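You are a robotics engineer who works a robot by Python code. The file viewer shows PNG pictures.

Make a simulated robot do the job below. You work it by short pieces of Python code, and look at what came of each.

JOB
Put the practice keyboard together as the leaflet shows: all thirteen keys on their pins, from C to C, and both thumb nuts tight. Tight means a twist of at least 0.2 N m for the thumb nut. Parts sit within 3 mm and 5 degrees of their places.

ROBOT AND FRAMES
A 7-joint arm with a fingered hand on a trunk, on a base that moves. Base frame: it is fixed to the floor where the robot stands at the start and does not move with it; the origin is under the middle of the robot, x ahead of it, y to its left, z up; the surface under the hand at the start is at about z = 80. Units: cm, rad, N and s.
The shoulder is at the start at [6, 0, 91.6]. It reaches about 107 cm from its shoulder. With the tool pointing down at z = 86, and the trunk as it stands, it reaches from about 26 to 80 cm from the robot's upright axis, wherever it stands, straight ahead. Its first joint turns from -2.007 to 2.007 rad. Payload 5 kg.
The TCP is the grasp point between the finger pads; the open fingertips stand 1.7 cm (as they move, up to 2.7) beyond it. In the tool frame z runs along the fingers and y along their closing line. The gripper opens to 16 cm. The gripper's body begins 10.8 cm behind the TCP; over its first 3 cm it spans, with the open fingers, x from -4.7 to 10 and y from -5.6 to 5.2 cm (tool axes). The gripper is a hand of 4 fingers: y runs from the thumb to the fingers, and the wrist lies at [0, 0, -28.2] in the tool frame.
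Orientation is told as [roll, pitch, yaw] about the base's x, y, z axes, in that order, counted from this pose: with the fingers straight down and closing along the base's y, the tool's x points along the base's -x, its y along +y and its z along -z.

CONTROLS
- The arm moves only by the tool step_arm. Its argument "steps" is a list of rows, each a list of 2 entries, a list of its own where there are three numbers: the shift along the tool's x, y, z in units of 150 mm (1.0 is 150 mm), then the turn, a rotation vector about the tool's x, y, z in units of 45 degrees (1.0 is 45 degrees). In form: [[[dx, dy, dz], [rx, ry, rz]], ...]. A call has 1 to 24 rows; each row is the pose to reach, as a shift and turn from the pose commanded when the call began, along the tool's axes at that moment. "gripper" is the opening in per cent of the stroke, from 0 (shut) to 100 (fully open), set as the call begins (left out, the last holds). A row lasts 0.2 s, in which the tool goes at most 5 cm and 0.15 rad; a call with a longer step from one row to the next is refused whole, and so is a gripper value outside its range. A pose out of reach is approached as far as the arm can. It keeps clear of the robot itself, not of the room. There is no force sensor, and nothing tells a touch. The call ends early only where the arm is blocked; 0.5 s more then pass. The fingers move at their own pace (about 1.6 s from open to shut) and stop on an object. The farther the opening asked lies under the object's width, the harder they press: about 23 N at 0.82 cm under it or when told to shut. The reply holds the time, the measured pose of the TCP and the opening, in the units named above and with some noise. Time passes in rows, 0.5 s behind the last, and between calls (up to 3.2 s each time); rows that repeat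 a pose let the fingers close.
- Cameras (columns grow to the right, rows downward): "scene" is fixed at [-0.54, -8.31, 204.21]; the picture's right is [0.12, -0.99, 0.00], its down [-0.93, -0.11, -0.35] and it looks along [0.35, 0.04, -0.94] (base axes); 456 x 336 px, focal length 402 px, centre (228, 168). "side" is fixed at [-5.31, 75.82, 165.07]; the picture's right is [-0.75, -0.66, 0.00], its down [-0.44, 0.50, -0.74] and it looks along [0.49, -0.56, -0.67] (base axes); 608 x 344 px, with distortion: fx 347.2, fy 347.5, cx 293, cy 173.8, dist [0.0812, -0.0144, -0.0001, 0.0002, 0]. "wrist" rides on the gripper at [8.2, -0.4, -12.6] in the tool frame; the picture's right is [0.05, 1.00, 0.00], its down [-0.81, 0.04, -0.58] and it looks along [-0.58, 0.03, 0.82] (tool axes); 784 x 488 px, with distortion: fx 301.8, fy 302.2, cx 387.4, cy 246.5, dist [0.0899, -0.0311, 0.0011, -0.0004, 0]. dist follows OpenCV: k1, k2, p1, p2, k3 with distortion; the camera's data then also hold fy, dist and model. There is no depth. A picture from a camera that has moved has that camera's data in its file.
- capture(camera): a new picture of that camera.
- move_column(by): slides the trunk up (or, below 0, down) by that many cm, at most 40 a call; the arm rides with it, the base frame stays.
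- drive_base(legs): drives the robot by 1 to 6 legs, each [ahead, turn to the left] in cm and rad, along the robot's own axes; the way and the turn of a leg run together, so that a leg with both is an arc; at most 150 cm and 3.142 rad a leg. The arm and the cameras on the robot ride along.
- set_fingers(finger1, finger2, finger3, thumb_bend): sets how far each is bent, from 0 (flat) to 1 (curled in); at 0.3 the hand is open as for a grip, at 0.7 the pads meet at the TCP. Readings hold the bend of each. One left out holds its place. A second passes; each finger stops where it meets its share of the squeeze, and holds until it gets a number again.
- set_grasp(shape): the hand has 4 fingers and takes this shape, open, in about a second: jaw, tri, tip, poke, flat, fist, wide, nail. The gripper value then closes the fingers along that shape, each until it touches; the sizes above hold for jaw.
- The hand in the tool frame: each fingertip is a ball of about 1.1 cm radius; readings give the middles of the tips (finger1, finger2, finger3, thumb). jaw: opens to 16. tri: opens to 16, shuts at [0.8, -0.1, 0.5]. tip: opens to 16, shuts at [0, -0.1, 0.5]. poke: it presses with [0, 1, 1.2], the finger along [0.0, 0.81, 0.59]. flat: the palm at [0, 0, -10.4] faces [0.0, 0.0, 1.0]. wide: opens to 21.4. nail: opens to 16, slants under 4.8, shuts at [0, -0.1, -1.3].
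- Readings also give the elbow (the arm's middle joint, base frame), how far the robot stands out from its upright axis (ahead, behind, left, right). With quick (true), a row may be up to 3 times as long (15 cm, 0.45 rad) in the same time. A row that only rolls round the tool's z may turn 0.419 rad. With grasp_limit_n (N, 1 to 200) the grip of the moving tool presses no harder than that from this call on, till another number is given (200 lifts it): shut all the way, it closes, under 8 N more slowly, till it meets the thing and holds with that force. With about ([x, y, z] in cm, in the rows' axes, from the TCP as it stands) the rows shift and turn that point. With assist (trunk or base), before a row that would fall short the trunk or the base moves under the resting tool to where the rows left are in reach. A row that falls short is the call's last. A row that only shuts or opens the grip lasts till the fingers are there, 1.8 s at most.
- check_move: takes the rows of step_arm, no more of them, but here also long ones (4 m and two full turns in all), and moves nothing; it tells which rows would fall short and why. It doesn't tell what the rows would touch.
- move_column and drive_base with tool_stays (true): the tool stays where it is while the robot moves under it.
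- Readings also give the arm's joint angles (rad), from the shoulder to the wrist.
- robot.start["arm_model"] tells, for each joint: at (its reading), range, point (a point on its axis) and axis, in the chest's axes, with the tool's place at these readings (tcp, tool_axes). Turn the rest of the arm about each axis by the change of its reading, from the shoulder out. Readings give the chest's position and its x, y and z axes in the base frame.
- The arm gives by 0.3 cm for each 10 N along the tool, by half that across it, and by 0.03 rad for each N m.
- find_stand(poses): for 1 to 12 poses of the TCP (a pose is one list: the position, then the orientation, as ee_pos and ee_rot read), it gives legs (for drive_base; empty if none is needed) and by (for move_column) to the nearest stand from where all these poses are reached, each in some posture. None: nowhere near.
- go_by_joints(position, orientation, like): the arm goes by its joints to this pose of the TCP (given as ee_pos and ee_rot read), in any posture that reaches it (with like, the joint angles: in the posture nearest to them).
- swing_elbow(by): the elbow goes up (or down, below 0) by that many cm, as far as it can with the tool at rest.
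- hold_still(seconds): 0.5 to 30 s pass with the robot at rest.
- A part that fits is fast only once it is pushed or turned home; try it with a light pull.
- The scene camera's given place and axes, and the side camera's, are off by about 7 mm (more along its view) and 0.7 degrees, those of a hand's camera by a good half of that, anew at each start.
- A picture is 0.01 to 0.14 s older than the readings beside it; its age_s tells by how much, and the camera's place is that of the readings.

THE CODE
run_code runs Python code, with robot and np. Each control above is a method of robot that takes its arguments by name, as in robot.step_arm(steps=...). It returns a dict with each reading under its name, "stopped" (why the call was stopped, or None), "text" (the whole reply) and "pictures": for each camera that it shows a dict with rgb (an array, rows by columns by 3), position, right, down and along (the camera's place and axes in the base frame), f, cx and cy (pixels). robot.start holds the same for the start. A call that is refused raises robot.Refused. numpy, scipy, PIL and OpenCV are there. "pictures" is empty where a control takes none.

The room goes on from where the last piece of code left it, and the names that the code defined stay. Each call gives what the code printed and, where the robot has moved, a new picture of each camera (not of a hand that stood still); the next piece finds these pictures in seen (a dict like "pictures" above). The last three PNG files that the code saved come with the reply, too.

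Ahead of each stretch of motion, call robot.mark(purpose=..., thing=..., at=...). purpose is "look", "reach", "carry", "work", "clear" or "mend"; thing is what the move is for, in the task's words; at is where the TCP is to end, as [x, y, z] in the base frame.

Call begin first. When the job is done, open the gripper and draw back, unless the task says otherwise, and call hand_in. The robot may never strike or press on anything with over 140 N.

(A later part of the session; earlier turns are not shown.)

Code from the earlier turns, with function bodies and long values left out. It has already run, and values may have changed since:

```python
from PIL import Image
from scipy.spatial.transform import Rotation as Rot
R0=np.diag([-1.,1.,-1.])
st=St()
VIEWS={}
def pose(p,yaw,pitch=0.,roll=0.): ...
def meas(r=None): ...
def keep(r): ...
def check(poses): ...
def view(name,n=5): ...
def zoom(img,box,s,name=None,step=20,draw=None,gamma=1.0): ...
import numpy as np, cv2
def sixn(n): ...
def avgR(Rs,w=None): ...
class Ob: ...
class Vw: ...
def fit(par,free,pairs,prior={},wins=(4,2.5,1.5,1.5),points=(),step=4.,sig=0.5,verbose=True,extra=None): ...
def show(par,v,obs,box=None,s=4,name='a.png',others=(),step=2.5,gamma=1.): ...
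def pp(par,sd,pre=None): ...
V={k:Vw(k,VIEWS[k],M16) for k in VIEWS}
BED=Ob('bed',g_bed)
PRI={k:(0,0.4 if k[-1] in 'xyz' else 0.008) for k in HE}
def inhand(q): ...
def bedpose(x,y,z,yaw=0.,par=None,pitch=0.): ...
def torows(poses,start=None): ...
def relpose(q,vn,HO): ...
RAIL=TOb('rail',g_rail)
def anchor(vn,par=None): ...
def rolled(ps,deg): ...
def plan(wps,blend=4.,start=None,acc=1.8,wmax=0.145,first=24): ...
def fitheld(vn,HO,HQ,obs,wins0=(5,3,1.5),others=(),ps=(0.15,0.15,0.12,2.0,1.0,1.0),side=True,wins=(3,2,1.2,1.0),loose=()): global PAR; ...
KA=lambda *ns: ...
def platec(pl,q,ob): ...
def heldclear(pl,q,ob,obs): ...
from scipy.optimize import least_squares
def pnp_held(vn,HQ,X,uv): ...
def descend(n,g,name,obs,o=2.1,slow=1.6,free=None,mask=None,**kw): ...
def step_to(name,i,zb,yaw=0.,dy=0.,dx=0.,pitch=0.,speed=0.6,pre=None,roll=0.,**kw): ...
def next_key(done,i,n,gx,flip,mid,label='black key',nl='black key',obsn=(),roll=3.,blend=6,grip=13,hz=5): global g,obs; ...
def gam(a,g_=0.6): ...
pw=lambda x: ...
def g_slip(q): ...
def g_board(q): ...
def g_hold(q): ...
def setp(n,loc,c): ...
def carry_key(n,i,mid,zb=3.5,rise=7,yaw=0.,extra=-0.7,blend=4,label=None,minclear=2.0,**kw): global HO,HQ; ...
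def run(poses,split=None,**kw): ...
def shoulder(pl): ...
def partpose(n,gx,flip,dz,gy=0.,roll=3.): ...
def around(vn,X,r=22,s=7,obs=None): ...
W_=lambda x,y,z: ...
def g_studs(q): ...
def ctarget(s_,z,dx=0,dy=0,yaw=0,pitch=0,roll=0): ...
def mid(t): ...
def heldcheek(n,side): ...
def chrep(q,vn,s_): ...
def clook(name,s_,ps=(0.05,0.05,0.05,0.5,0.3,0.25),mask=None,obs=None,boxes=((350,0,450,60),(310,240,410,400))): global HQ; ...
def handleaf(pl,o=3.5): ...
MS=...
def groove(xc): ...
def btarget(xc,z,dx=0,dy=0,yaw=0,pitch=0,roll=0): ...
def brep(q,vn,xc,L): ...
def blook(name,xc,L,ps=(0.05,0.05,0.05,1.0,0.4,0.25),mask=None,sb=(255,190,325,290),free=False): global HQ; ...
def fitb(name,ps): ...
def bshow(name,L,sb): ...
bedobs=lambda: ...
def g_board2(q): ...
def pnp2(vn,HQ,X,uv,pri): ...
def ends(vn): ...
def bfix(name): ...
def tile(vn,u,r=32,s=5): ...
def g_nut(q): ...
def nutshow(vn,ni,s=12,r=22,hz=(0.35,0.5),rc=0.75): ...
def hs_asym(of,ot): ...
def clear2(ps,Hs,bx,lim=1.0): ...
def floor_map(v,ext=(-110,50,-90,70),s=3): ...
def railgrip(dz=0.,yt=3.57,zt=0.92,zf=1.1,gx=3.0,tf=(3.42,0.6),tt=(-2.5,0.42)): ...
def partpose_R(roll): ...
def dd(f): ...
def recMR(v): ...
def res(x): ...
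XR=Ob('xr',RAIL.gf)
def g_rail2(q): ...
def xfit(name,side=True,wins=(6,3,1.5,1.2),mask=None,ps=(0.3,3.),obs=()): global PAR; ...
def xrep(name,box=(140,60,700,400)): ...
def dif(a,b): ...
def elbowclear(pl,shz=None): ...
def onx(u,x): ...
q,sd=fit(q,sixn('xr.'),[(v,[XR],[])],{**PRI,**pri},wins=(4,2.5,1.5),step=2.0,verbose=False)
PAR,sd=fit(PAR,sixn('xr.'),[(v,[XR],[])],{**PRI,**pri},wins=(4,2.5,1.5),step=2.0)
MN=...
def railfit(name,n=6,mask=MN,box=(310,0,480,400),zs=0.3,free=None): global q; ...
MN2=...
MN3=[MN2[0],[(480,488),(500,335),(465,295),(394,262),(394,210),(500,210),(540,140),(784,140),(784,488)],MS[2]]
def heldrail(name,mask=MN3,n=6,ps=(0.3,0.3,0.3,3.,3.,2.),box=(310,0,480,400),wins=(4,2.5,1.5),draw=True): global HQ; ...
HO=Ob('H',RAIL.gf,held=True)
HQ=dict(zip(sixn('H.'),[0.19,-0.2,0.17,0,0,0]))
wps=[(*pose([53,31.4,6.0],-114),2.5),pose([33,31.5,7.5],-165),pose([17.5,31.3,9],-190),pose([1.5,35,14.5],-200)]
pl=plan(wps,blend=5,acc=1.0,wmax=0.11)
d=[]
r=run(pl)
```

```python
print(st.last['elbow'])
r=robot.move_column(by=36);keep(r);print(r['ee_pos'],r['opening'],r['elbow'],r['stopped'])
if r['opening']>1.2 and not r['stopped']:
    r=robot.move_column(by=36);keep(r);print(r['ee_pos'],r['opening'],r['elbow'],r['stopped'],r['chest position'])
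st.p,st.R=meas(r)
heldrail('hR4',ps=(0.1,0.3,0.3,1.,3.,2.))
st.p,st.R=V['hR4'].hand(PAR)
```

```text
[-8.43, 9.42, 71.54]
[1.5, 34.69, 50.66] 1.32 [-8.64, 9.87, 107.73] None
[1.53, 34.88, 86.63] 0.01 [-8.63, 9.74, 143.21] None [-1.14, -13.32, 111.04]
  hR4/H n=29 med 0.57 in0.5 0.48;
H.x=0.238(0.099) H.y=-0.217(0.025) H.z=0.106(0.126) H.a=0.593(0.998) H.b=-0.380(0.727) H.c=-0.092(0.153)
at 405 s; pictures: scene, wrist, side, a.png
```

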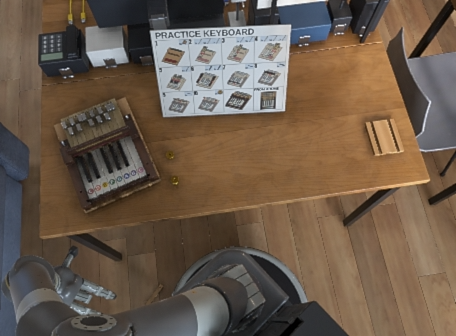

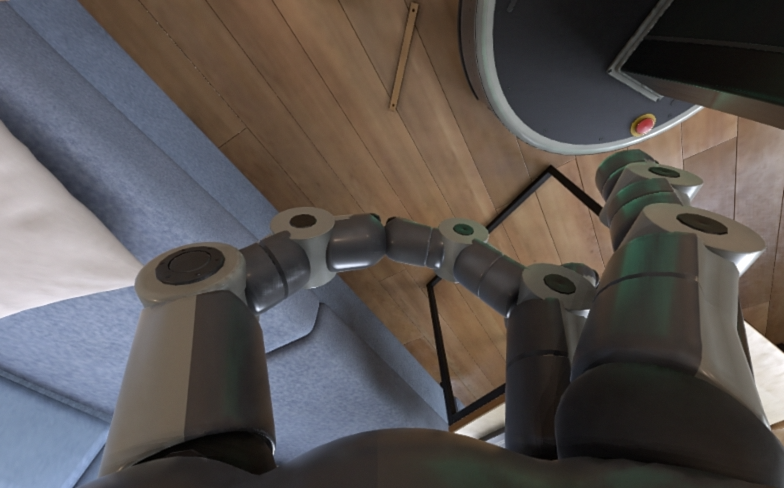

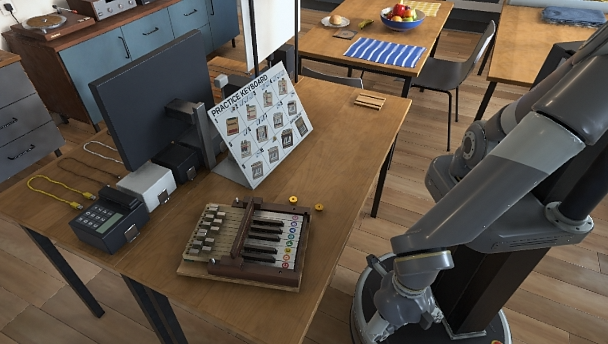

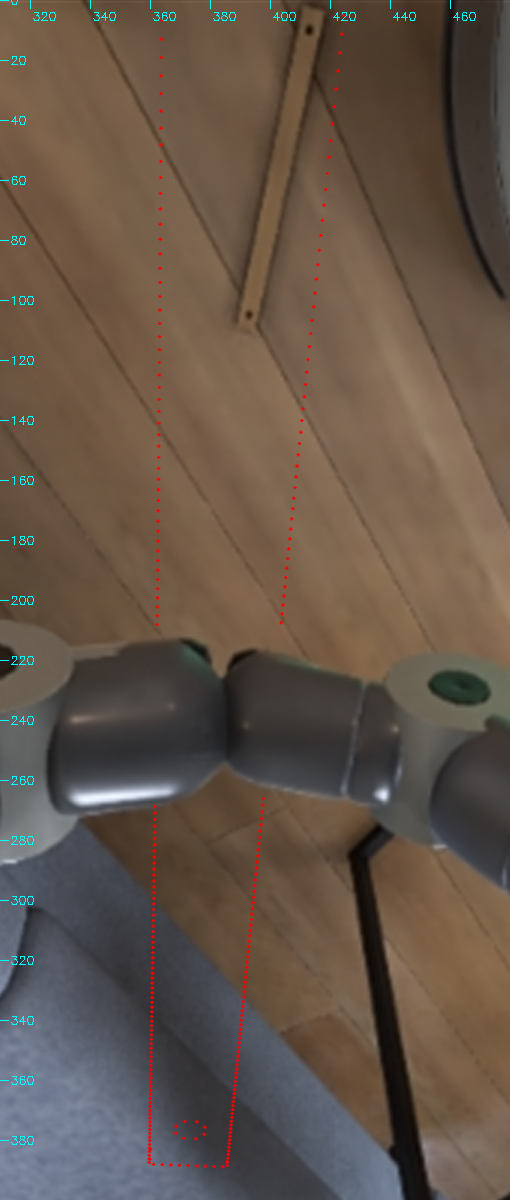

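```python
v=V['hR4'];c=v.cam(PAR)
print([a for a in dir(c) if not a.startswith('_')])
def onz(c,uv,z):
    f=lambda x:(c.proj(np.array([[x[0],x[1],z]]))[0]-uv)
    s=least_squares(f,[0,30]);return np.r_[s.x,z]
h1=onz(c,np.array([412.8,10.0]),0.95);h2=onz(c,np.array([392.8,104.5]),0.95)
print(h1,h2,np.linalg.norm(h1-h2),np.degrees(np.arctan2(*(h1-h2)[1::-1])))
for uv in [(459,10),(459,40),(465,70),(478,98),(500,125),(540,150),(600,155)]:
    for z in (2,10,25):
        X=onz(c,np.array(uv,float),z);print(uv,z,X.round(1),np.hypot(X[0]+1.05,X[1]+13.28).round(1),end=' | ')
    print()
zoom(VIEWS['hR4']['rgb'],(340,0,720,190),3,'a.png');
```

```text
['K', 'R', 'd', 'img', 'onz', 'p', 'proj', 'ray']
[ 9.01761379 25.62339997  0.95      ] [-9.92123086 36.18036796  0.95      ] 21.682467797547726 -29.136347971289723
(459, 10) 2 [ 5.7 14.8  2. ] 28.8 | (459, 10) 10 [ 6.  16.2 10. ] 30.3 | (459, 10) 25 [ 6.5 19.  25. ] 33.1 | 
(459, 40) 2 [-0.2 15.6  2. ] 28.8 | (459, 40) 10 [ 0.5 17.  10. ] 30.3 | (459, 40) 25 [ 2.  19.6 25. ] 33.0 | 
(465, 70) 2 [-7.3 14.9  2. ] 28.8 | (465, 70) 10 [-6.  16.3 10. ] 30.0 | (465, 70) 25 [-3.4 19.  25. ] 32.4 | 
(478, 98) 2 [-15.3  12.2   2. ] 29.1 | (478, 98) 10 [-13.3  13.8  10. ] 29.7 | (478, 98) 25 [-9.5 17.  25. ] 31.4 | 
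(500, 125) 2 [-24.6   6.6   2. ] 30.8 | (500, 125) 10 [-21.9   8.7  10. ] 30.3 | (500, 125) 25 [-16.7  12.7  25. ] 30.3 | 
(540, 150) 2 [-36.1  -4.9   2. ] 36.0 | (540, 150) 10 [-32.4  -1.8  10. ] 33.4 | (540, 150) 25 [-25.4   4.   25. ] 29.9 | 
(600, 155) 2 [-43.4 -22.5   2. ] 43.3 | (600, 155) 10 [-39.1 -18.   10. ] 38.3 | (600, 155) 25 [-31.   -9.5  25. ] 30.2 |
at 405 s; pictures: a.png
```

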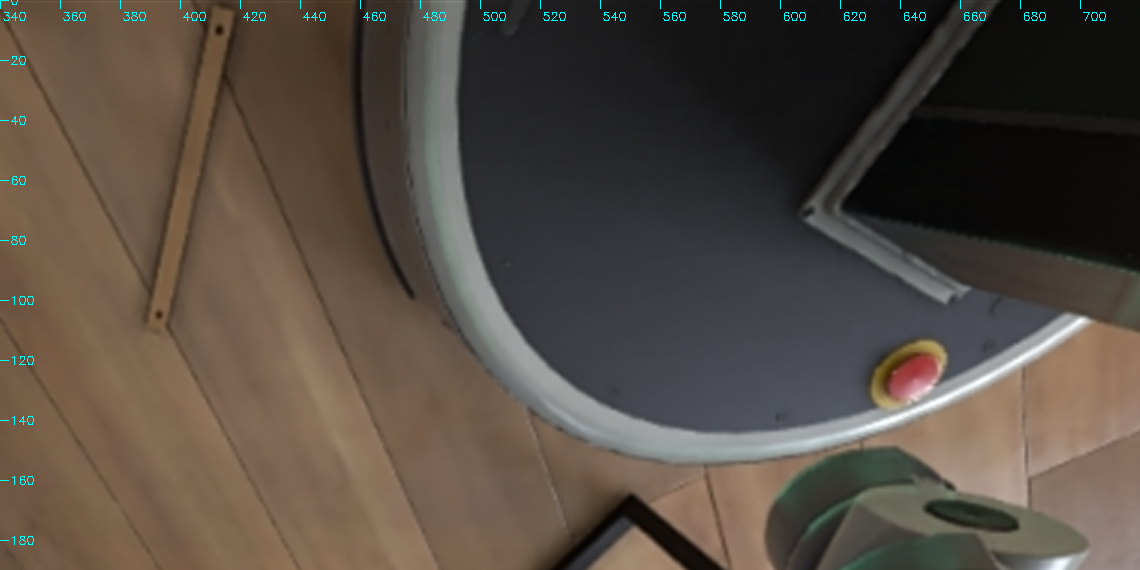

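```python
PAR.update({'xr.x':-0.45,'xr.y':30.9,'xr.z':0.0,'xr.a':0.,'xr.b':0.,'xr.c':np.radians(-29.1+180)})
robot.mark(purpose='mend',thing='stop rail',at=[-0.45,30.9,0.0])
r=robot.move_column(by=-23);keep(r);print(r['ee_pos'],r['chest position'],r['joint angles'])
st.p,st.R=meas(r)
wps=[pose([1.0,35,42],-115),pose([0.3,32.5,20],-35),(*pose([-0.45,30.9,5.5],-29.1),3.5)]
pl=plan(wps,blend=5);print(plan.split)
check(pl)
rr=robot.check_move(steps=torows([pose([-0.45,30.9,z],-29.1) for z in (5,0,-0.5)]));print(rr['text'])
```

```text
[1.34, 34.72, 63.68] [-1.05, -13.4, 88.7] [-1.388, 0.52, -0.74, 2.161, 0.384, 0.771, 2.81]
[14, 14]
28 rows; check: would fall short: row 23, 24 (row 23: the arm would meet the robot's body; short by 1.2 cm and 0.0 rad; the last pose is in reach with the trunk moved by -5.0 cm; with assist the robot looks for a place from which the rows are in reach)
fingertips at the last pose, as now bent (base frame): [[1.9, 41.2, 5.3], [0.0, 31.7, 6.7], [7.2, 38.3, 5.3], [-0.9, 30.0, 6.9]]
would fall short: row 1, 2, 3 (row 1: the arm would meet the robot's body; short by 2.9 cm and 0.14 rad; the last pose is in reach with the trunk moved by -10.0 cm; with assist the robot looks for a place from which the rows are in reach)
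fingertips at the last pose, as now bent (base frame): [[2.0, 41.3, -0.7], [0.0, 31.7, 0.7], [7.2, 38.3, -0.7], [-0.9, 30.0, 0.9]]
at 409 s; pictures: scene, wrist, side
```

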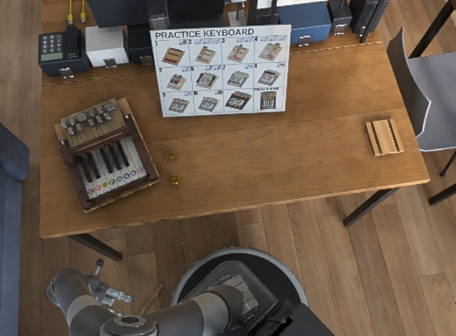

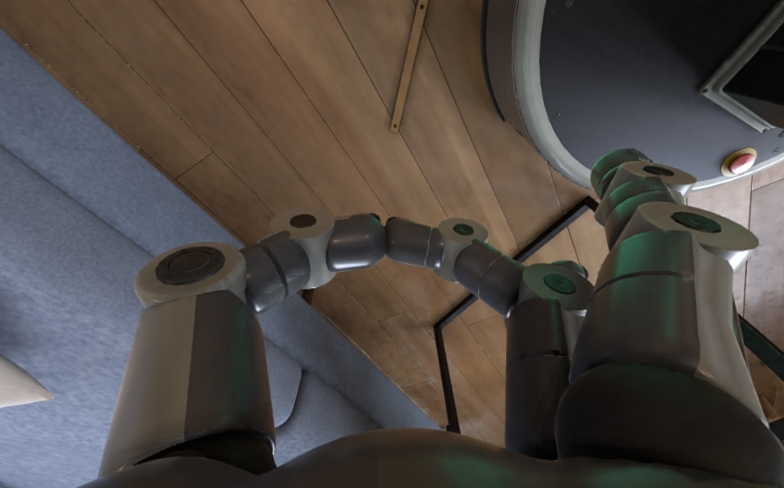

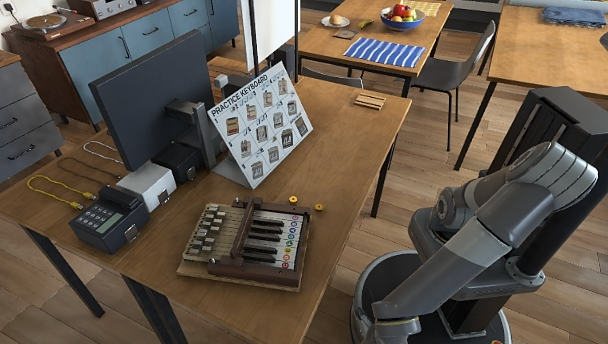

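```python
pS,RS_=bedpose(-17.7,-8.72,2.6);print(pS)
for dz in (10,12,15):
    up=np.array([0,0,dz])
    P=[pose(np.array([-0.45,30.9,z])+up,-29.1) for z in (20,10,0,-0.6)]+[pose(np.array([0.5,32,30])+up,-20),pose(np.array([1,33,50])+up,20),pose(np.array([1,33,70])+up,60),pose(np.array([3,33,88])+up,95),pose(np.array([15,32,92])+up,115),pose(pS+[0,0,5]+up,121.4),pose(pS+up,121.4)]
    P=[pose([1.0,35,50],-115)]+P
    rr=robot.check_move(steps=torows(P));print(dz,rr['text'].split('\n')[0])
```

```text
[32.85099042 29.24172992 85.57406591]
10 every row is in reach
12 would fall short: row 11, 12 (row 11: joint 7 at its end (1 is at the shoulder); short by 15.2 cm and 0.105 rad; another posture of the arm reaches the last pose; with assist the robot looks for a place from which the rows are in reach)
15 would fall short: row 11, 12 (row 11: joint 1, 7 at its end (1 is at the shoulder); short by 14.8 cm and 0.105 rad; another posture of the arm reaches the last pose; with assist the robot looks for a place from which the rows are in reach)
at 409 s; pictures: scene, wrist, side
```

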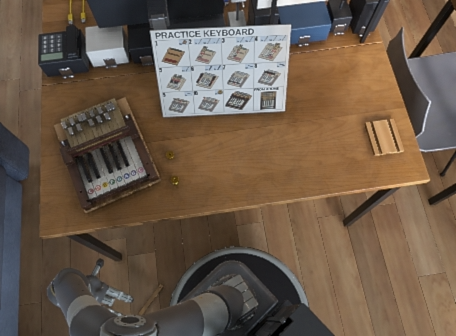

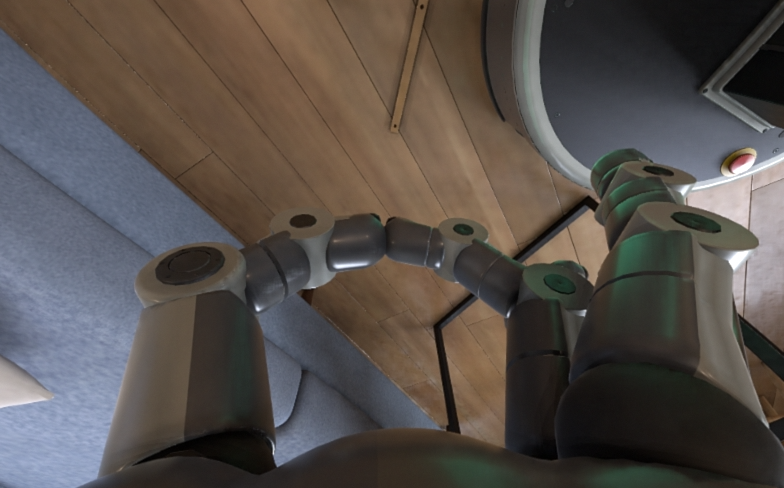

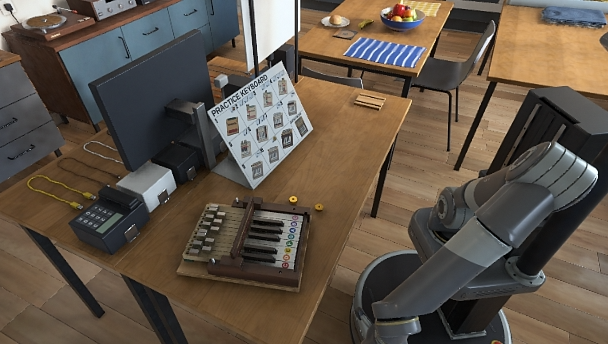

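```python
r=robot.move_column(by=-11.5);keep(r);print(r['ee_pos'],r['chest position'],r['joint angles'])
st.p,st.R=meas(r)
wps=[pose([1.0,35,36],-110),pose([0.3,32.5,20],-38),(*pose([-0.45,30.9,5.5],-29.1),3.5)]
pl=plan(wps,blend=5);print(plan.split)
rr=check(pl)
r2=robot.check_move(steps=torows([pose([1.0,35,36],-110),pose([0.3,32.5,20],-38)]+[pose([-0.45,30.9,z],-29.1) for z in (5,0,-0.6)]+[pose([0.5,32,30],-30),pose([1,33,50],-40),pose([1,33,70],-50),pose([3,33,88],-55),pose([15,32,92],-58),rolled(pose(pS+[0,0,5],-58.6),12),rolled(pose(pS,-58.6),12)]));print(r2['text'])
if 'every row' in rr['text'] and 'every row' in r2['text']:
    r=run(pl,gripper=18,grasp_limit_n=200);print(r['fingertips'],r['opening'])
```

```text
[1.42, 34.67, 52.3] [-1.05, -13.39, 76.98] [-1.391, 0.515, -0.745, 2.161, 0.377, 0.777, 2.812]
[14, 14]
28 rows; check: every row is in reach
fingertips at the last pose, as now bent (base frame): [[1.8, 41.2, 5.2], [-0.1, 31.6, 6.6], [7.1, 38.3, 5.2], [-1.0, 29.9, 6.8]]
every row is in reach
fingertips at the last pose, as now bent (base frame): [[39.6, 36.9, 87.4], [33.2, 29.5, 86.8], [42.8, 31.8, 87.4], [31.6, 28.5, 86.6]]
t 413.9 pos [1.03, 34.94, 34.54] rpy [   0.11   -0.23 -103.88] open 2.79 stop None | err [ 0.09  0.16 -0.07] [-0.25 -0.06 -0.08] q [-0.843, 0.834, -0.094, 2.086, 0.225, 0.276, 1.524]
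t 417.0 pos [-0.45, 30.94, 5.37] rpy [  0.06   0.34 -29.11] open 2.79 stop None | err [ 0.    0.04 -0.13] [ 0.22  0.27 -0.01] q [-0.813, 1.571, -0.017, 1.642, -0.234, -0.091, 0.888]
[[3.02, 12.5, -1.45], [-0.02, 2.49, -1.1], [-2.99, 12.56, -1.49], [0.03, -2.75, -1.31]] 2.79
at 417 s; pictures: scene, wrist, side
```

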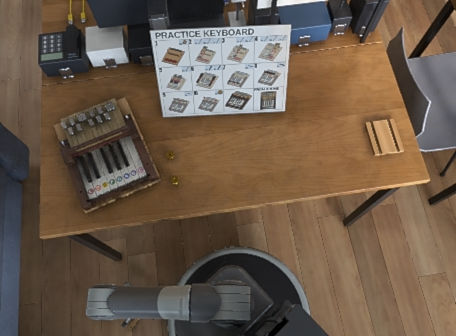

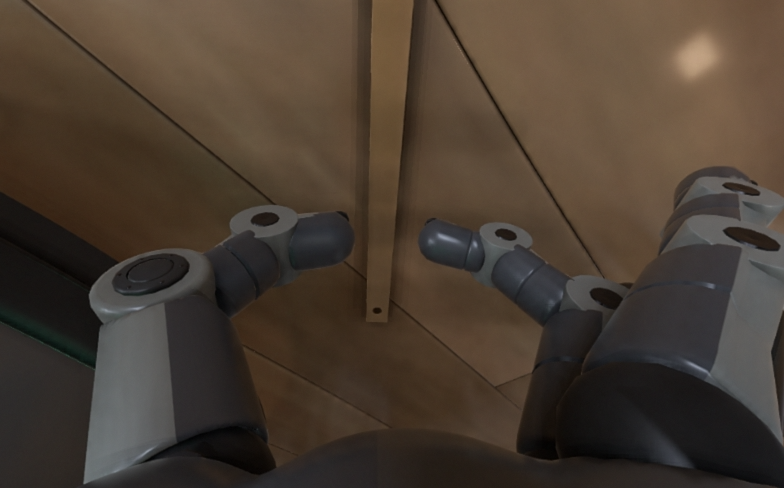

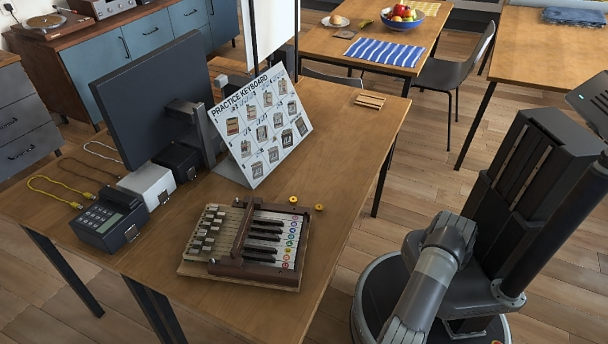

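```python
PAR['xr.x']-=0.17;PAR['xr.y']-=0.3
view('fP0',6);V['fP0']=Vw('fP0',VIEWS['fP0'],MN);v=V['fP0']
pri={k:(PAR[k],s_) for k,s_ in zip(sixn('xr.'),(1,1,0.1,0.003,0.003,0.05))}
PAR,sd=fit(PAR,sixn('xr.'),[(v,[XR],[])],{**PRI,**pri},wins=(6,4,2.5,1.5),step=2.0);pp(PAR,sd,'xr.')
show(PAR,v,[XR],(330,0,480,340),3,'a.png')
ph,Rh=v.hand(PAR);pk,Rk=XR.T(PAR,v);print('rail in tool',Rh.T@(pk-ph),ph)
print([ (j['range'],j['at']) for j in robot.start['arm_model']['joints']] if 'joints' in robot.start['arm_model'] else robot.start['arm_model'])
```

```text
fP0/xr n=329 med 0.12 in0.5 0.98;
xr.x=-0.517(0.051) xr.y=30.818(0.027) xr.z=-0.018(0.041) xr.a=0.001(0.172) xr.b=-0.020(0.157) xr.c=150.932(0.022)
rail in tool [ 0.01340169 -0.18583525  5.43874043] [-0.39423338 30.95282356  5.42069703]
{'at': [0.63617, 0.16476, -0.04189, 1.43745, -0.58608, 1.86663, -2.84244], 'range': [[-1.95477, 1.95477], [-0.31416, 2.70526], [-2.56563, 2.56563], [0.03491, 2.56563], [-2.86234, 2.86234], [-2.86234, 2.86234], [-3.00197, 3.00197]], 'point': [[6.0, 0.0, -9.99], [6.0, 0.0, 0.01], [7.53, -1.13, 11.46], [14.14, -6.21, 37.52], [24.04, -14.15, 41.08], [44.86, -30.91, 40.24], [44.86, -30.91, 33.24]], 'axis': [[0.0, 0.0, -1.0], [0.5941, 0.8044, 0.0], [0.1319, -0.0974, 0.9865], [0.6269, 0.7791, -0.0069], [0.7786, -0.6267, -0.0313], [0.8279, 0.2554, -0.4994], [0.0008, 0.0005, -1.0]], 'slides': [False, False, False, False, False, False, False], 'tcp': [44.88, -30.89, 12.07], 'tool_axes': [[-1.0, 0.0001, -0.0008], [0.0001, 1.0, 0.0005], [0.0008, 0.0005, -1.0]]}
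at 417 s; pictures: a.png
```

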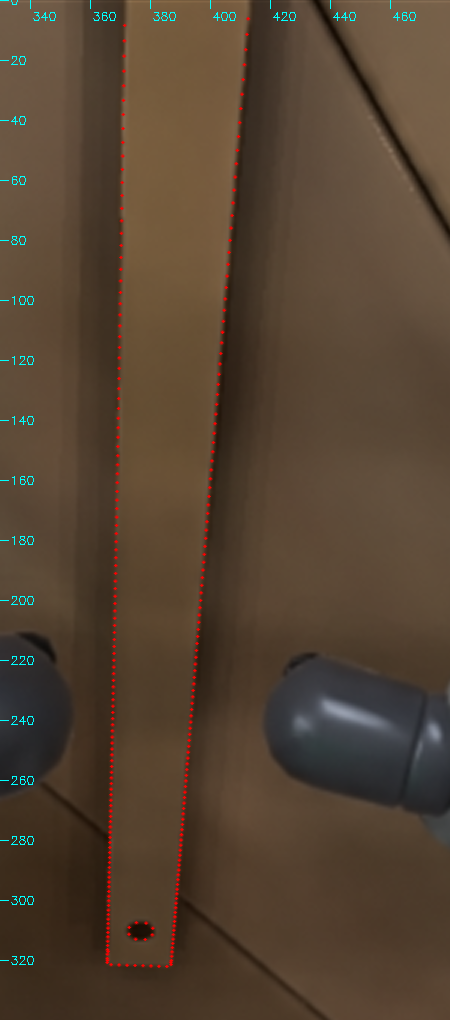

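```python
anchor('fP0')
def floorgoal(h):
    pk,Rk=XR.T(PAR,v);y=np.degrees(PAR['xr.c'])-180;R=pose(pk,y)[1]
    return (pk-R@[0,-0.2,h],R)
r=run(plan([(*floorgoal(0.8),1.5)],blend=0));print(r['fingertips'],r['opening'])
t=railfit('fP1',zs=0.2);PAR.update({k:q[k] for k in sixn('xr.')});v=V['fP1'];anchor('fP1')
r=run(plan([(*floorgoal(-0.25),0.4)],blend=0));print(r['fingertips'],r['opening'])
t=railfit('fP2',zs=0.2,box=(200,150,560,400))
```

```text
anchor shift [ 0.056  0.053 -0.079] rot [ 0.22  0.22 -0.06]
t 418.2 pos [-0.45, 30.98, 0.75] rpy [ -0.11  -0.34 -29.16] open 2.79 stop None | err [-0.03 -0.01 -0.03] [-0.27 -0.24 -0.1 ] q [-0.813, 1.691, -0.012, 1.494, -0.237, -0.049, 0.869]
[[3.02, 12.5, -1.45], [-0.02, 2.49, -1.1], [-2.99, 12.56, -1.49], [0.03, -2.75, -1.31]] 2.79
xr.x=-0.581(0.061) xr.y=30.820(0.034) xr.z=-0.065(0.025) xr.a=0.015(0.285) xr.b=0.029(0.181) xr.c=150.809(0.018)
rail in tool [ 0.018 -0.164  0.855] hand [-0.488 30.958  0.79 ]
anchor shift [-0.068 -0.034  0.008] rot [-0.27 -0.15 -0.03]
t 419.2 pos [-0.54, 31.04, -0.07] rpy [  0.23   0.   -29.11] open 2.87 stop None | err [-0.06  0.05  0.25] [ 0.2  -0.11  0.08] q [-0.813, 1.716, -0.014, 1.47, -0.232, -0.058, 0.871]
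[[3.02, 12.5, -1.45], [-0.01, 2.43, -1.24], [-2.99, 12.56, -1.49], [0.07, -2.68, -1.38]] 2.87
xr.x=-0.612(0.065) xr.y=30.831(0.036) xr.z=-0.036(0.022) xr.a=0.027(0.284) xr.b=0.152(0.176) xr.c=150.754(0.018)
rail in tool [-0.04  -0.21  -0.074] hand [-0.544 31.034 -0.109]
at 419 s; pictures: scene, wrist, side, a.png
```

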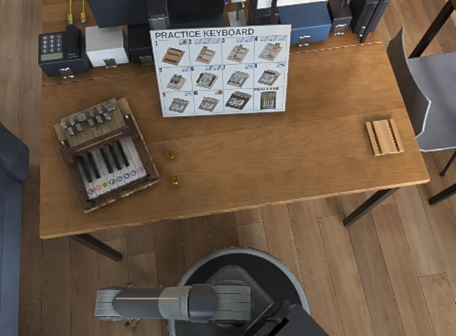

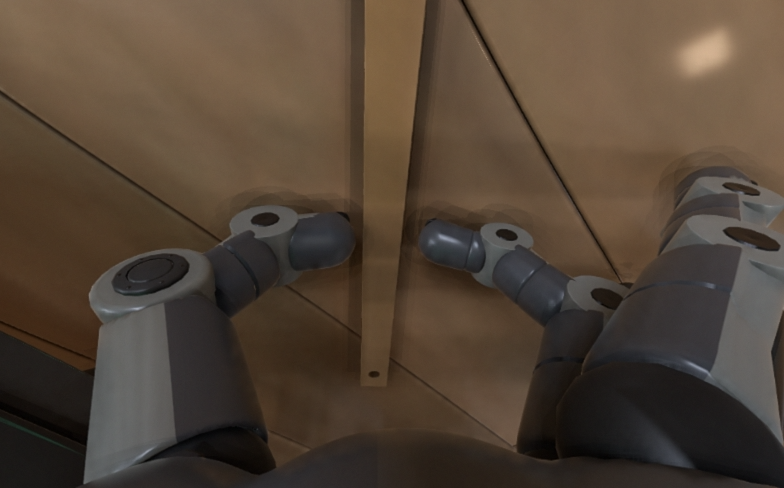

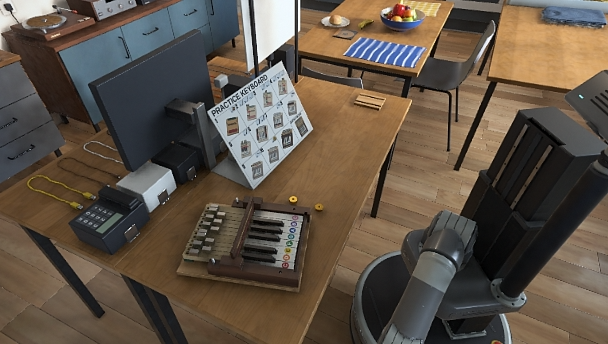

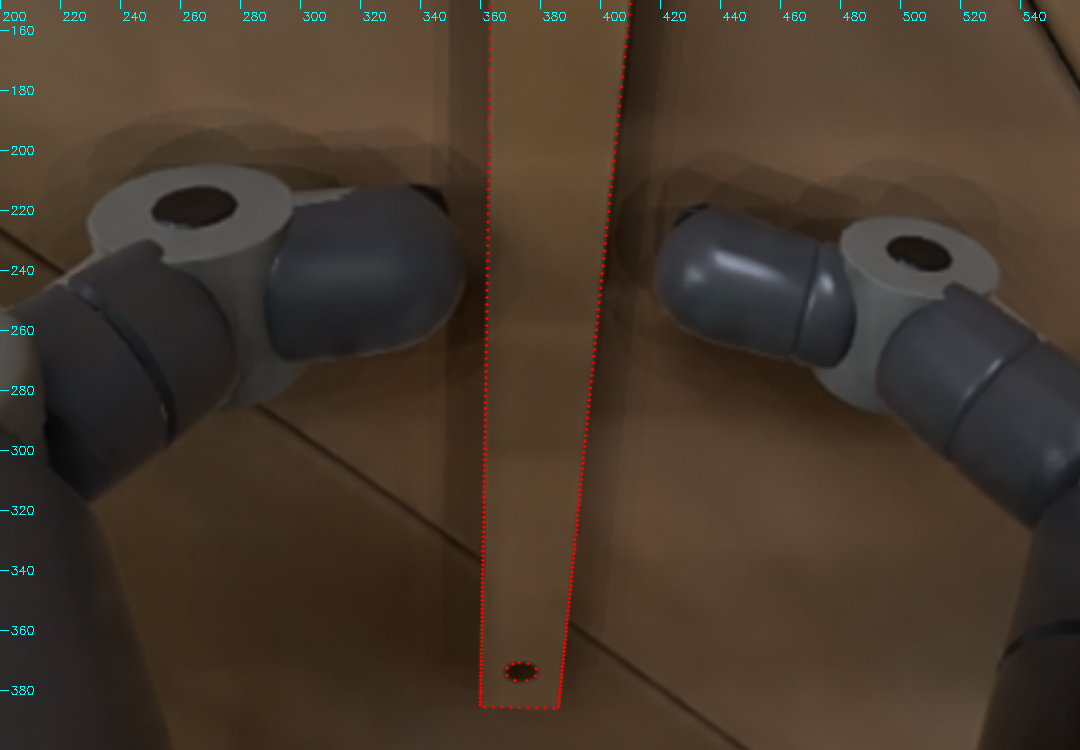

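```python
ps=(st.p+[0,0,-0.08],st.R)
r=run([ps]*6,gripper=0,grasp_limit_n=5);print(r['fingertips'],r['opening'],r['bend'])
t=railfit('fP3',zs=0.2,box=(200,150,560,400),mask=MN3)
```

```text
t 420.9 pos [-0.47, 31.25, -0.15] rpy [  0.69   0.17 -29.05] open 1.37 stop None | err [0.01 0.26 0.25] [ 0.68 -0.18  0.14] q [-0.82, 1.717, -0.019, 1.47, -0.225, -0.066, 0.876]
[[3.0, 11.86, -0.92], [-0.06, 1.4, -1.2], [-2.96, 11.78, -0.93], [-0.01, -2.32, -1.35]] 1.37 [0.08, 0.73, 0.08, 0.55]
xr.x=-0.646(0.066) xr.y=30.854(0.037) xr.z=0.011(0.023) xr.a=0.021(0.285) xr.b=0.125(0.176) xr.c=150.776(0.018)
rail in tool [-0.033 -0.37  -0.159] hand [-0.494 31.196 -0.144]
at 421 s; pictures: scene, wrist, side, a.png
```

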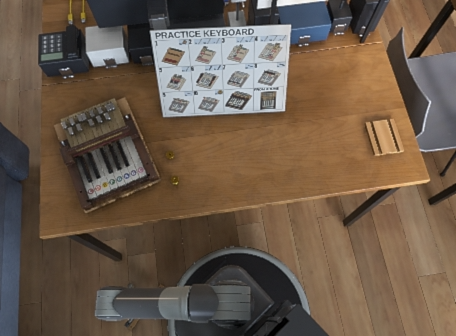

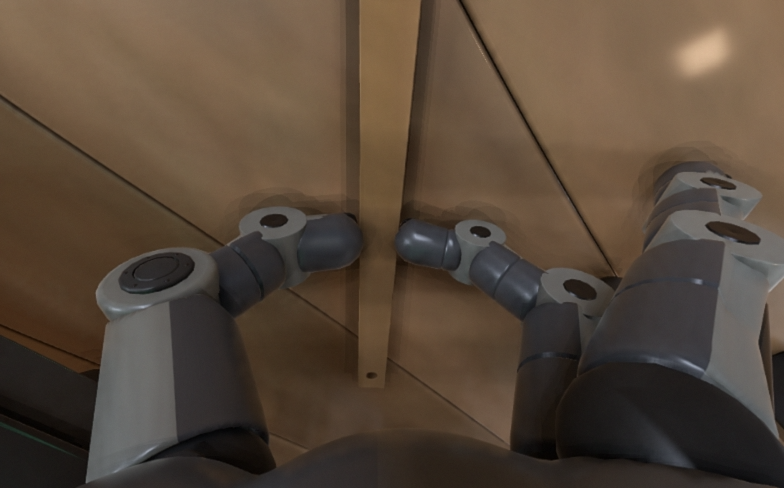

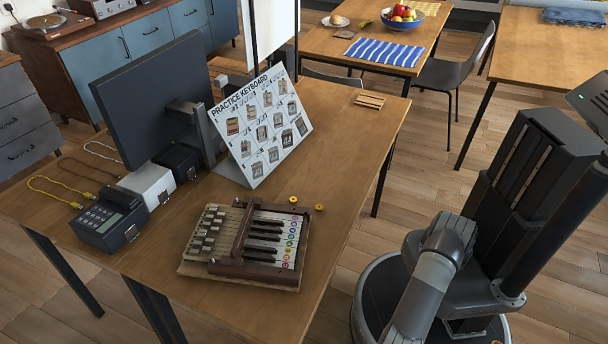

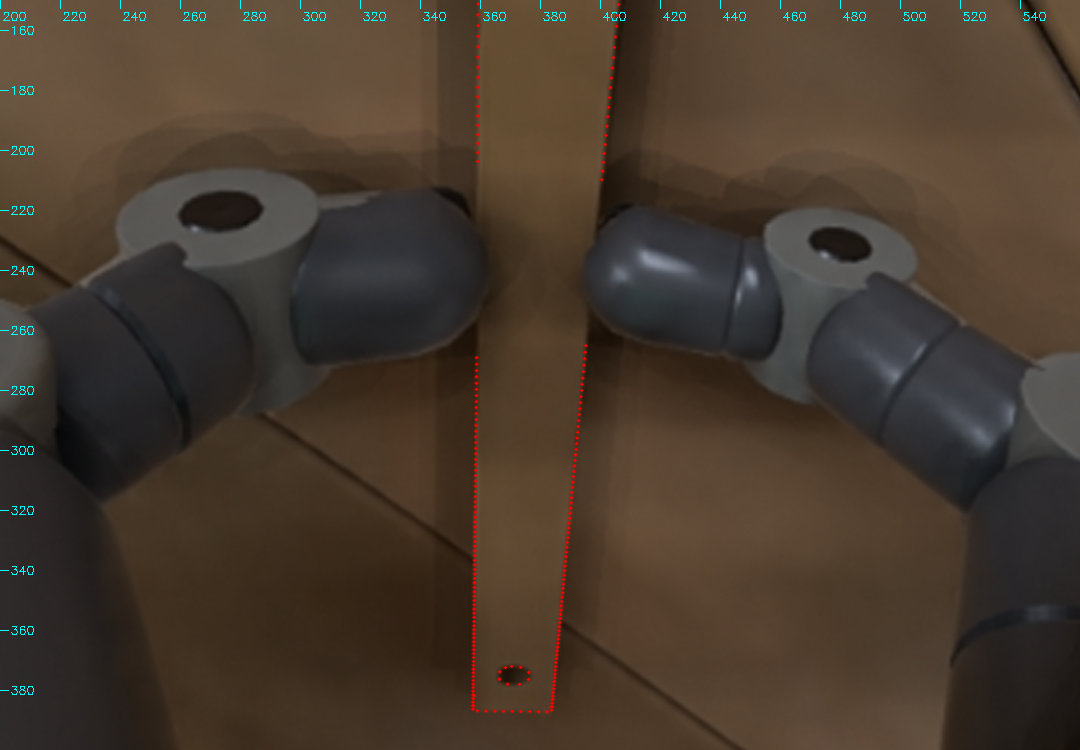

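```python
HQ=dict(zip(sixn('H.'),[0.03,-0.33,0.10,0,0,0]))
def station(h,x=-17.0,roll=12,dy=0):
    p,R=bedpose(x,-8.72+dy,2.6+0.895*np.sin(np.radians(abs(roll)))+h)
    Rh=rolled(pose(p,np.degrees(PAR['bed.c'])-90),roll)[1];t,_=inhand(HQ)
    return (p-(Rh@R0)@t,Rh)
ps=station(1.8);print(ps[0],ps[1][:,1])
p0=st.p.copy()
wps=[(p0+[0,0,2.6],st.R,0.8),(*pose([0.8,32.2,30],-32),4.8),(*pose([2,32.5,85],-55),4.8),(np.array([11,31.5,91.0]),rolled(pose([0,0,0],-58.6),5)[1],4.8),(ps[0]+[-2,0,2.0],ps[1],4.8),(*ps,2.0)]
pl=plan(wps,blend=4,acc=1.8);print(plan.split)
print(np.round([p for p,R in pl],1)[[0,1,2,3,4,5,6,-12,-11,-10,-9,-8,-7,-6,-5,-4,-3,-2,-1]].tolist())
rr=check(pl)
d=[]
for p,R in pl:
    X=p+np.outer(np.linspace(-12.5,12.5,11),R[:,0]);X=np.vstack([X,p+R@[3,11,1.4],p+R@[-3,11,1.4],p+R@[10,0,-12]])
    e=(X[:,0]-25.9)*0.968+(X[:,1]-12.4)*0.252
    d.append(np.hypot(np.maximum(-e,0),np.maximum(np.maximum(X[:,2]-80,72-X[:,2]),0)).min())
print(np.round(d,1))
```

```text
[33.72583807 29.81146718 87.53094297] [0.83465653 0.51002079 0.20791169]
[16, 17]
[[-0.5, 31.0, 0.4], [-0.5, 31.0, 1.2], [-0.5, 31.0, 1.9], [-0.4, 31.0, 3.1], [-0.3, 31.2, 6.0], [-0.1, 31.4, 10.4], [0.1, 31.6, 15.2], [1.8, 32.5, 76.5], [1.9, 32.5, 81.0], [3.3, 32.4, 85.3], [6.7, 32.0, 88.2], [10.7, 31.6, 90.2], [15.2, 31.2, 90.7], [19.7, 30.8, 90.4], [24.2, 30.4, 90.1], [28.5, 30.1, 89.8], [31.4, 29.9, 89.4], [33.0, 29.8, 88.3], [33.7, 29.8, 87.5]]
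33 rows; check: every row is in reach
fingertips at the last pose, as now bent (base frame): [[41.7, 38.0, 90.9], [34.5, 30.1, 89.0], [44.8, 32.9, 90.9], [31.4, 28.2, 88.4]]
[65.9 65.2 64.5 63.4 60.8 56.7 52.4 48.3 44.2 40.3 36.6 33.1 30.  26.4
 22.7 20.8 19.5 16.7 12.9  9.4  7.3  7.   6.8  6.8  7.6  9.7 10.5 10.4
 10.1  9.8  9.4  8.3  7.5]
at 421 s; pictures: scene, wrist, side
```

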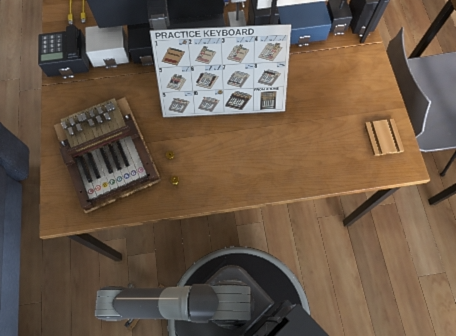

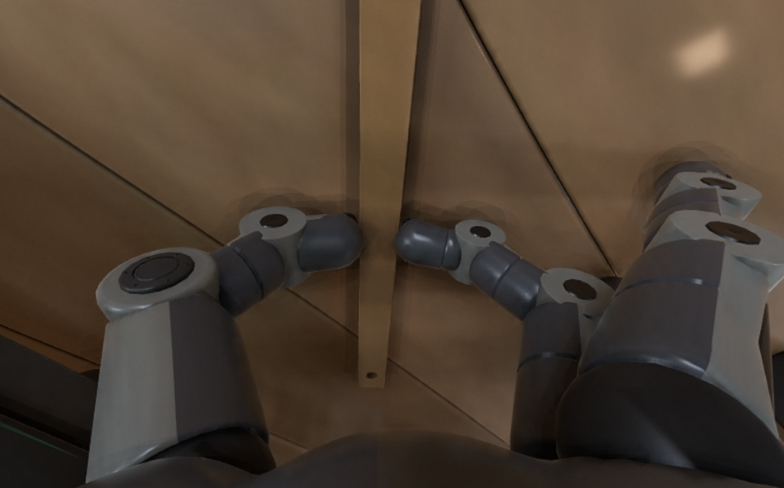

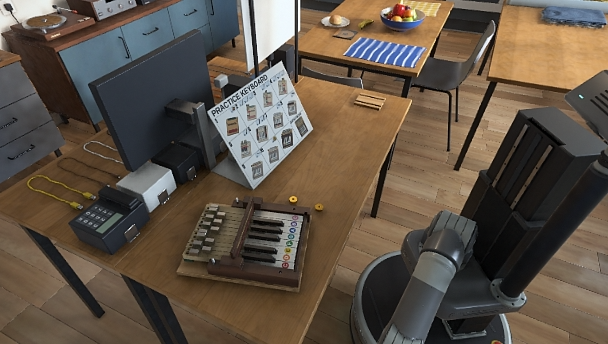

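```python
robot.mark(purpose='carry',thing='stop rail',at=[float(a) for a in station(0)[0]])
r=run(pl[:16]);print(r['opening'],r['fingertips'])
if r['opening']>1.15:
    pm,Rm=meas(r);st.R=avgR([st.R,Rm],[1,2]);st.p=(st.p+2*pm)/3
    r=run(pl[16:]);print(r['opening'],r['fingertips'])
    view('sT1',5)
    Image.fromarray(cv2.resize(VIEWS['sT1']['rgb'],None,fx=1.6,fy=1.6,interpolation=cv2.INTER_CUBIC)).save('a.png')
```

```text
t 424.6 pos [1.27, 32.01, 54.13] rpy [  0.11  -0.06 -42.23] open 1.27 stop None | err [-0.06 -0.32 -0.07] [ 0.05 -0.12 -0.11] q [-0.569, 0.312, 0.206, 2.236, -0.297, 0.698, 0.705]
1.27 [[2.97, 10.03, 0.17], [-0.06, 1.4, -1.2], [-3.04, 9.84, 0.18], [-0.01, -2.32, -1.35]]
t 428.5 pos [33.64, 29.79, 87.53] rpy [ 11.97  -0.11 -58.5 ] open 1.05 stop None | err [-0.09 -0.02 -0.  ] [-0.11 -0.04  0.07] q [-0.209, 0.014, -0.124, 1.667, -0.522, 1.51, -0.028]
1.05 [[2.97, 10.03, 0.17], [-0.04, 1.45, -1.14], [-3.04, 9.84, 0.18], [-0.01, -2.17, -1.35]]
at 429 s; pictures: scene, wrist, side, a.png
```

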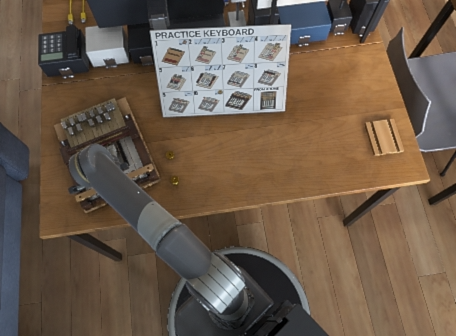

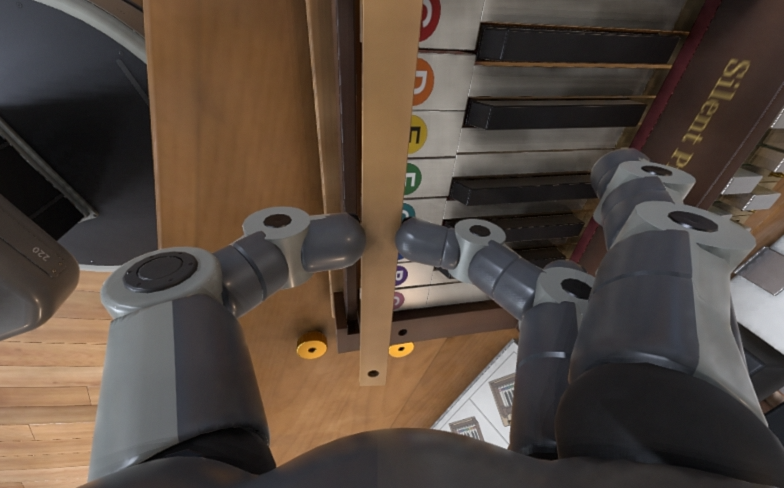

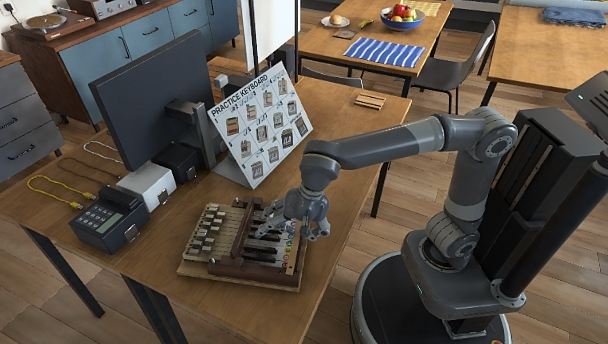

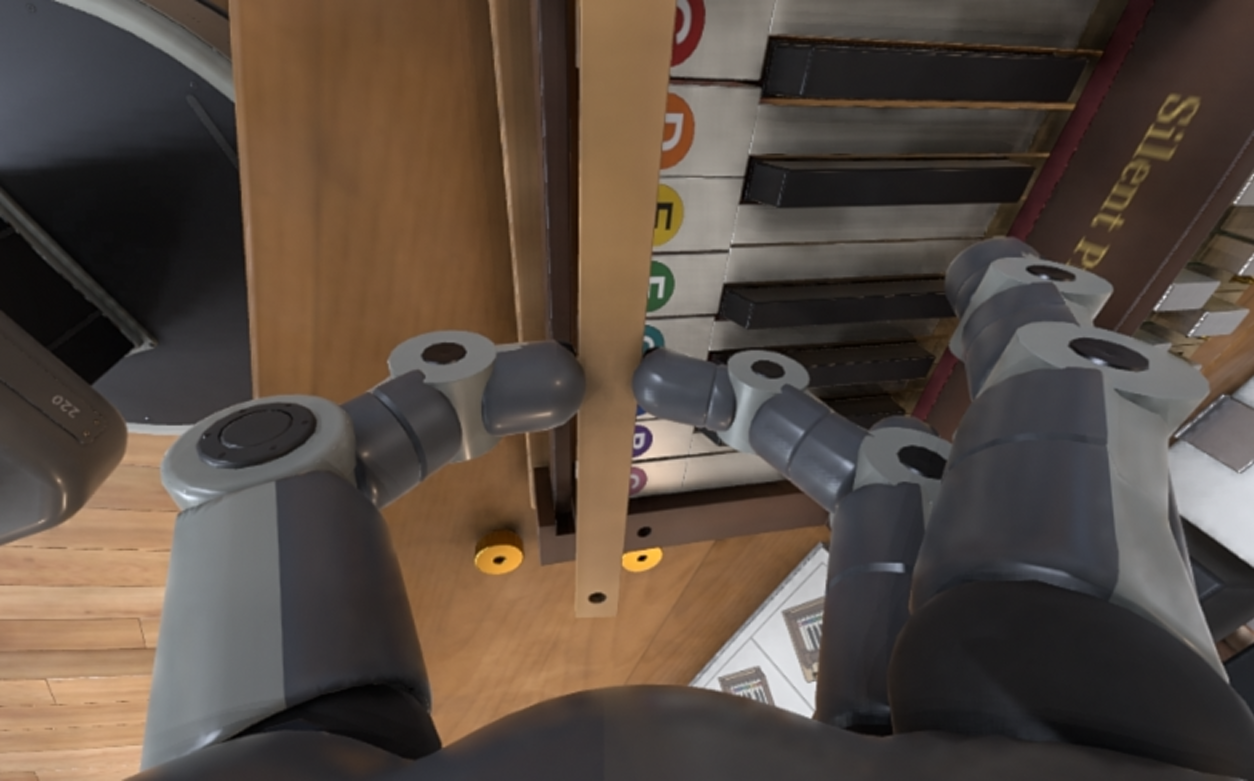

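```python
V['sT1']=Vw('sT1',VIEWS['sT1'],MN3)
HQ=fitheld('sT1',HO,HQ,bedobs(),ps=(0.1,0.2,0.2,1.5,2.0,1.0),wins0=(6,4,2,1.5),wins=(3,2,1.2,1.0),side=False)
print(relpose(HQ,'sT1',HO)[::2])
show(HQ,V['sT1'],[HO]+bedobs(),(280,0,784,420),2.5,'a.png')
```

```text
H.x=-0.035(0.068) H.y=-0.299(0.020) H.z=0.064(0.024) H.a=-0.821(1.275) H.b=-0.348(0.192) H.c=-0.067(0.019) sT1~x=-0.050(0.005) sT1~y=0.020(0.004) sT1~z=-0.115(0.009) sT1~a=0.095(0.030) sT1~b=-0.314(0.055) sT1~c=-0.022(0.024)
H:0.16 bed:0.14 sC:0.55 sE:0.24 sD:0.64 sF:0.34 sG:1.02 sB:0.35 sC2:0.43 sk1:0.41 sk4:0.55 sk5:0.34 scR:0.20 sslip:0.52 sboard:0.99
(array([-17.15381771,  -8.62749522,   4.48355081]), array([ 11.3791652 ,  -0.48576175, -90.17566368]))
at 429 s; pictures: a.png
```

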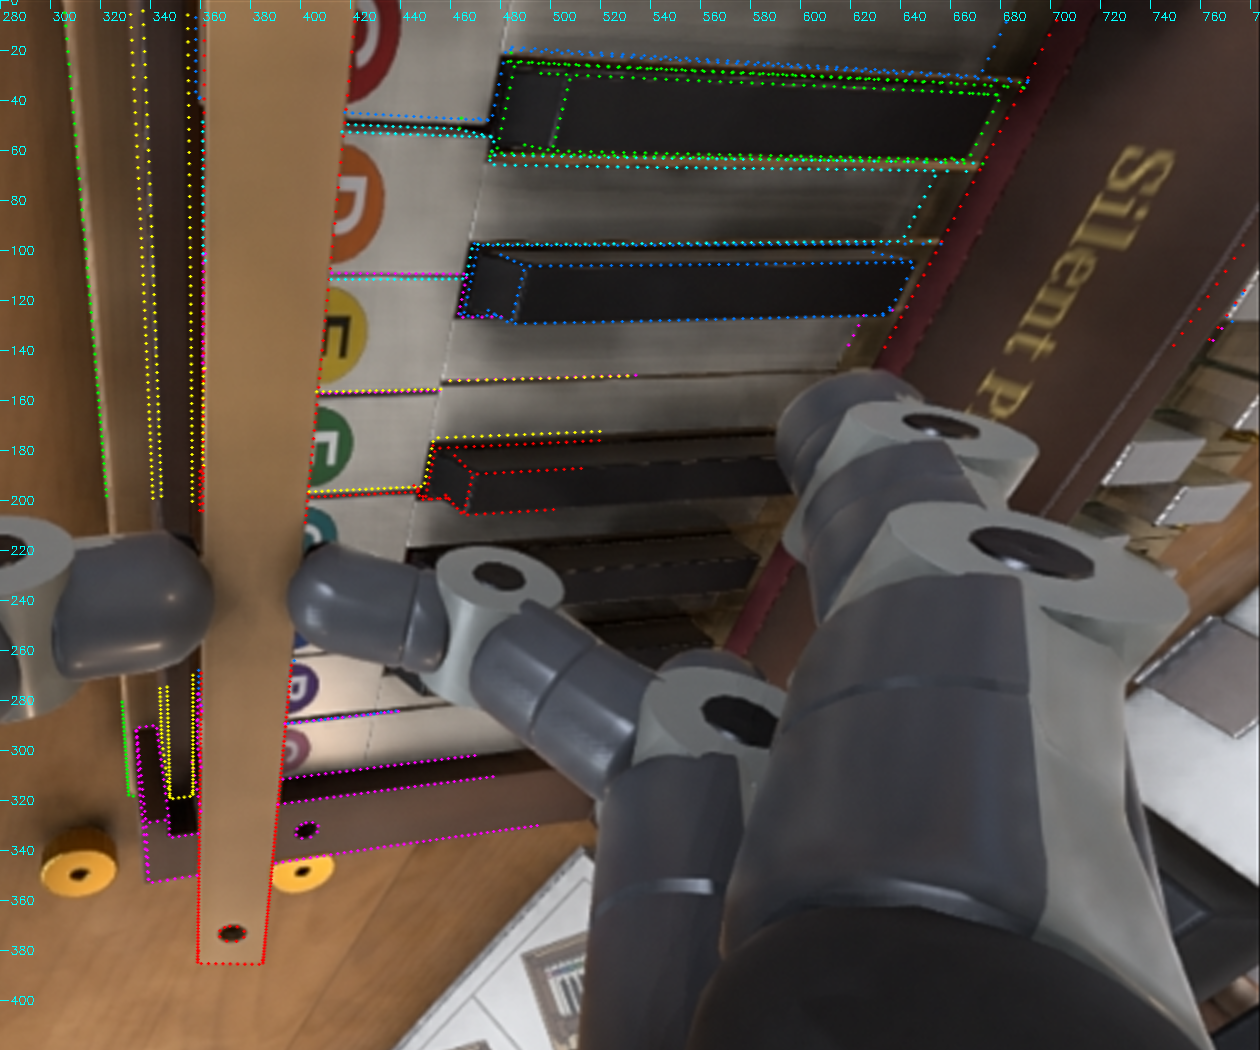

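```python
anchor('sT1')
ps=station(0.03,x=-16.9,roll=11.8)
r=run(plan([(*ps,0.8)],blend=0));print(r['opening'],r['fingertips'])
r=run([ps],gripper=21,grasp_limit_n=200);print(r['opening'],r['fingertips'])
view('sT2',5)
Image.fromarray(cv2.resize(VIEWS['sT2']['rgb'],None,fx=1.6,fy=1.6,interpolation=cv2.INTER_CUBIC)).save('a.png')
```

```text
anchor shift [-0.177 -0.077 -0.072] rot [-0.03 -0.25 -0.04]
t 429.5 pos [33.87, 29.91, 85.81] rpy [ 11.57   0.57 -58.56] open 1.05 stop None | err [0.06 0.12 0.02] [0.37 0.49 0.02] q [-0.202, 0.023, -0.129, 1.7, -0.487, 1.456, -0.017]
1.05 [[2.97, 10.03, 0.17], [-0.04, 1.45, -1.14], [-3.04, 9.84, 0.18], [-0.01, -2.17, -1.35]]
t 431.0 pos [33.87, 29.89, 85.86] rpy [ 11.69   0.57 -58.56] open 3.32 stop None | err [0.06 0.1  0.07] [0.43 0.39 0.02] q [-0.202, 0.021, -0.129, 1.7, -0.487, 1.454, -0.017]
3.32 [[2.99, 12.04, -1.17], [0.0, 2.8, -1.09], [-3.01, 12.38, -1.39], [0.02, -3.06, -1.38]]
at 431 s; pictures: scene, wrist, side, a.png
```

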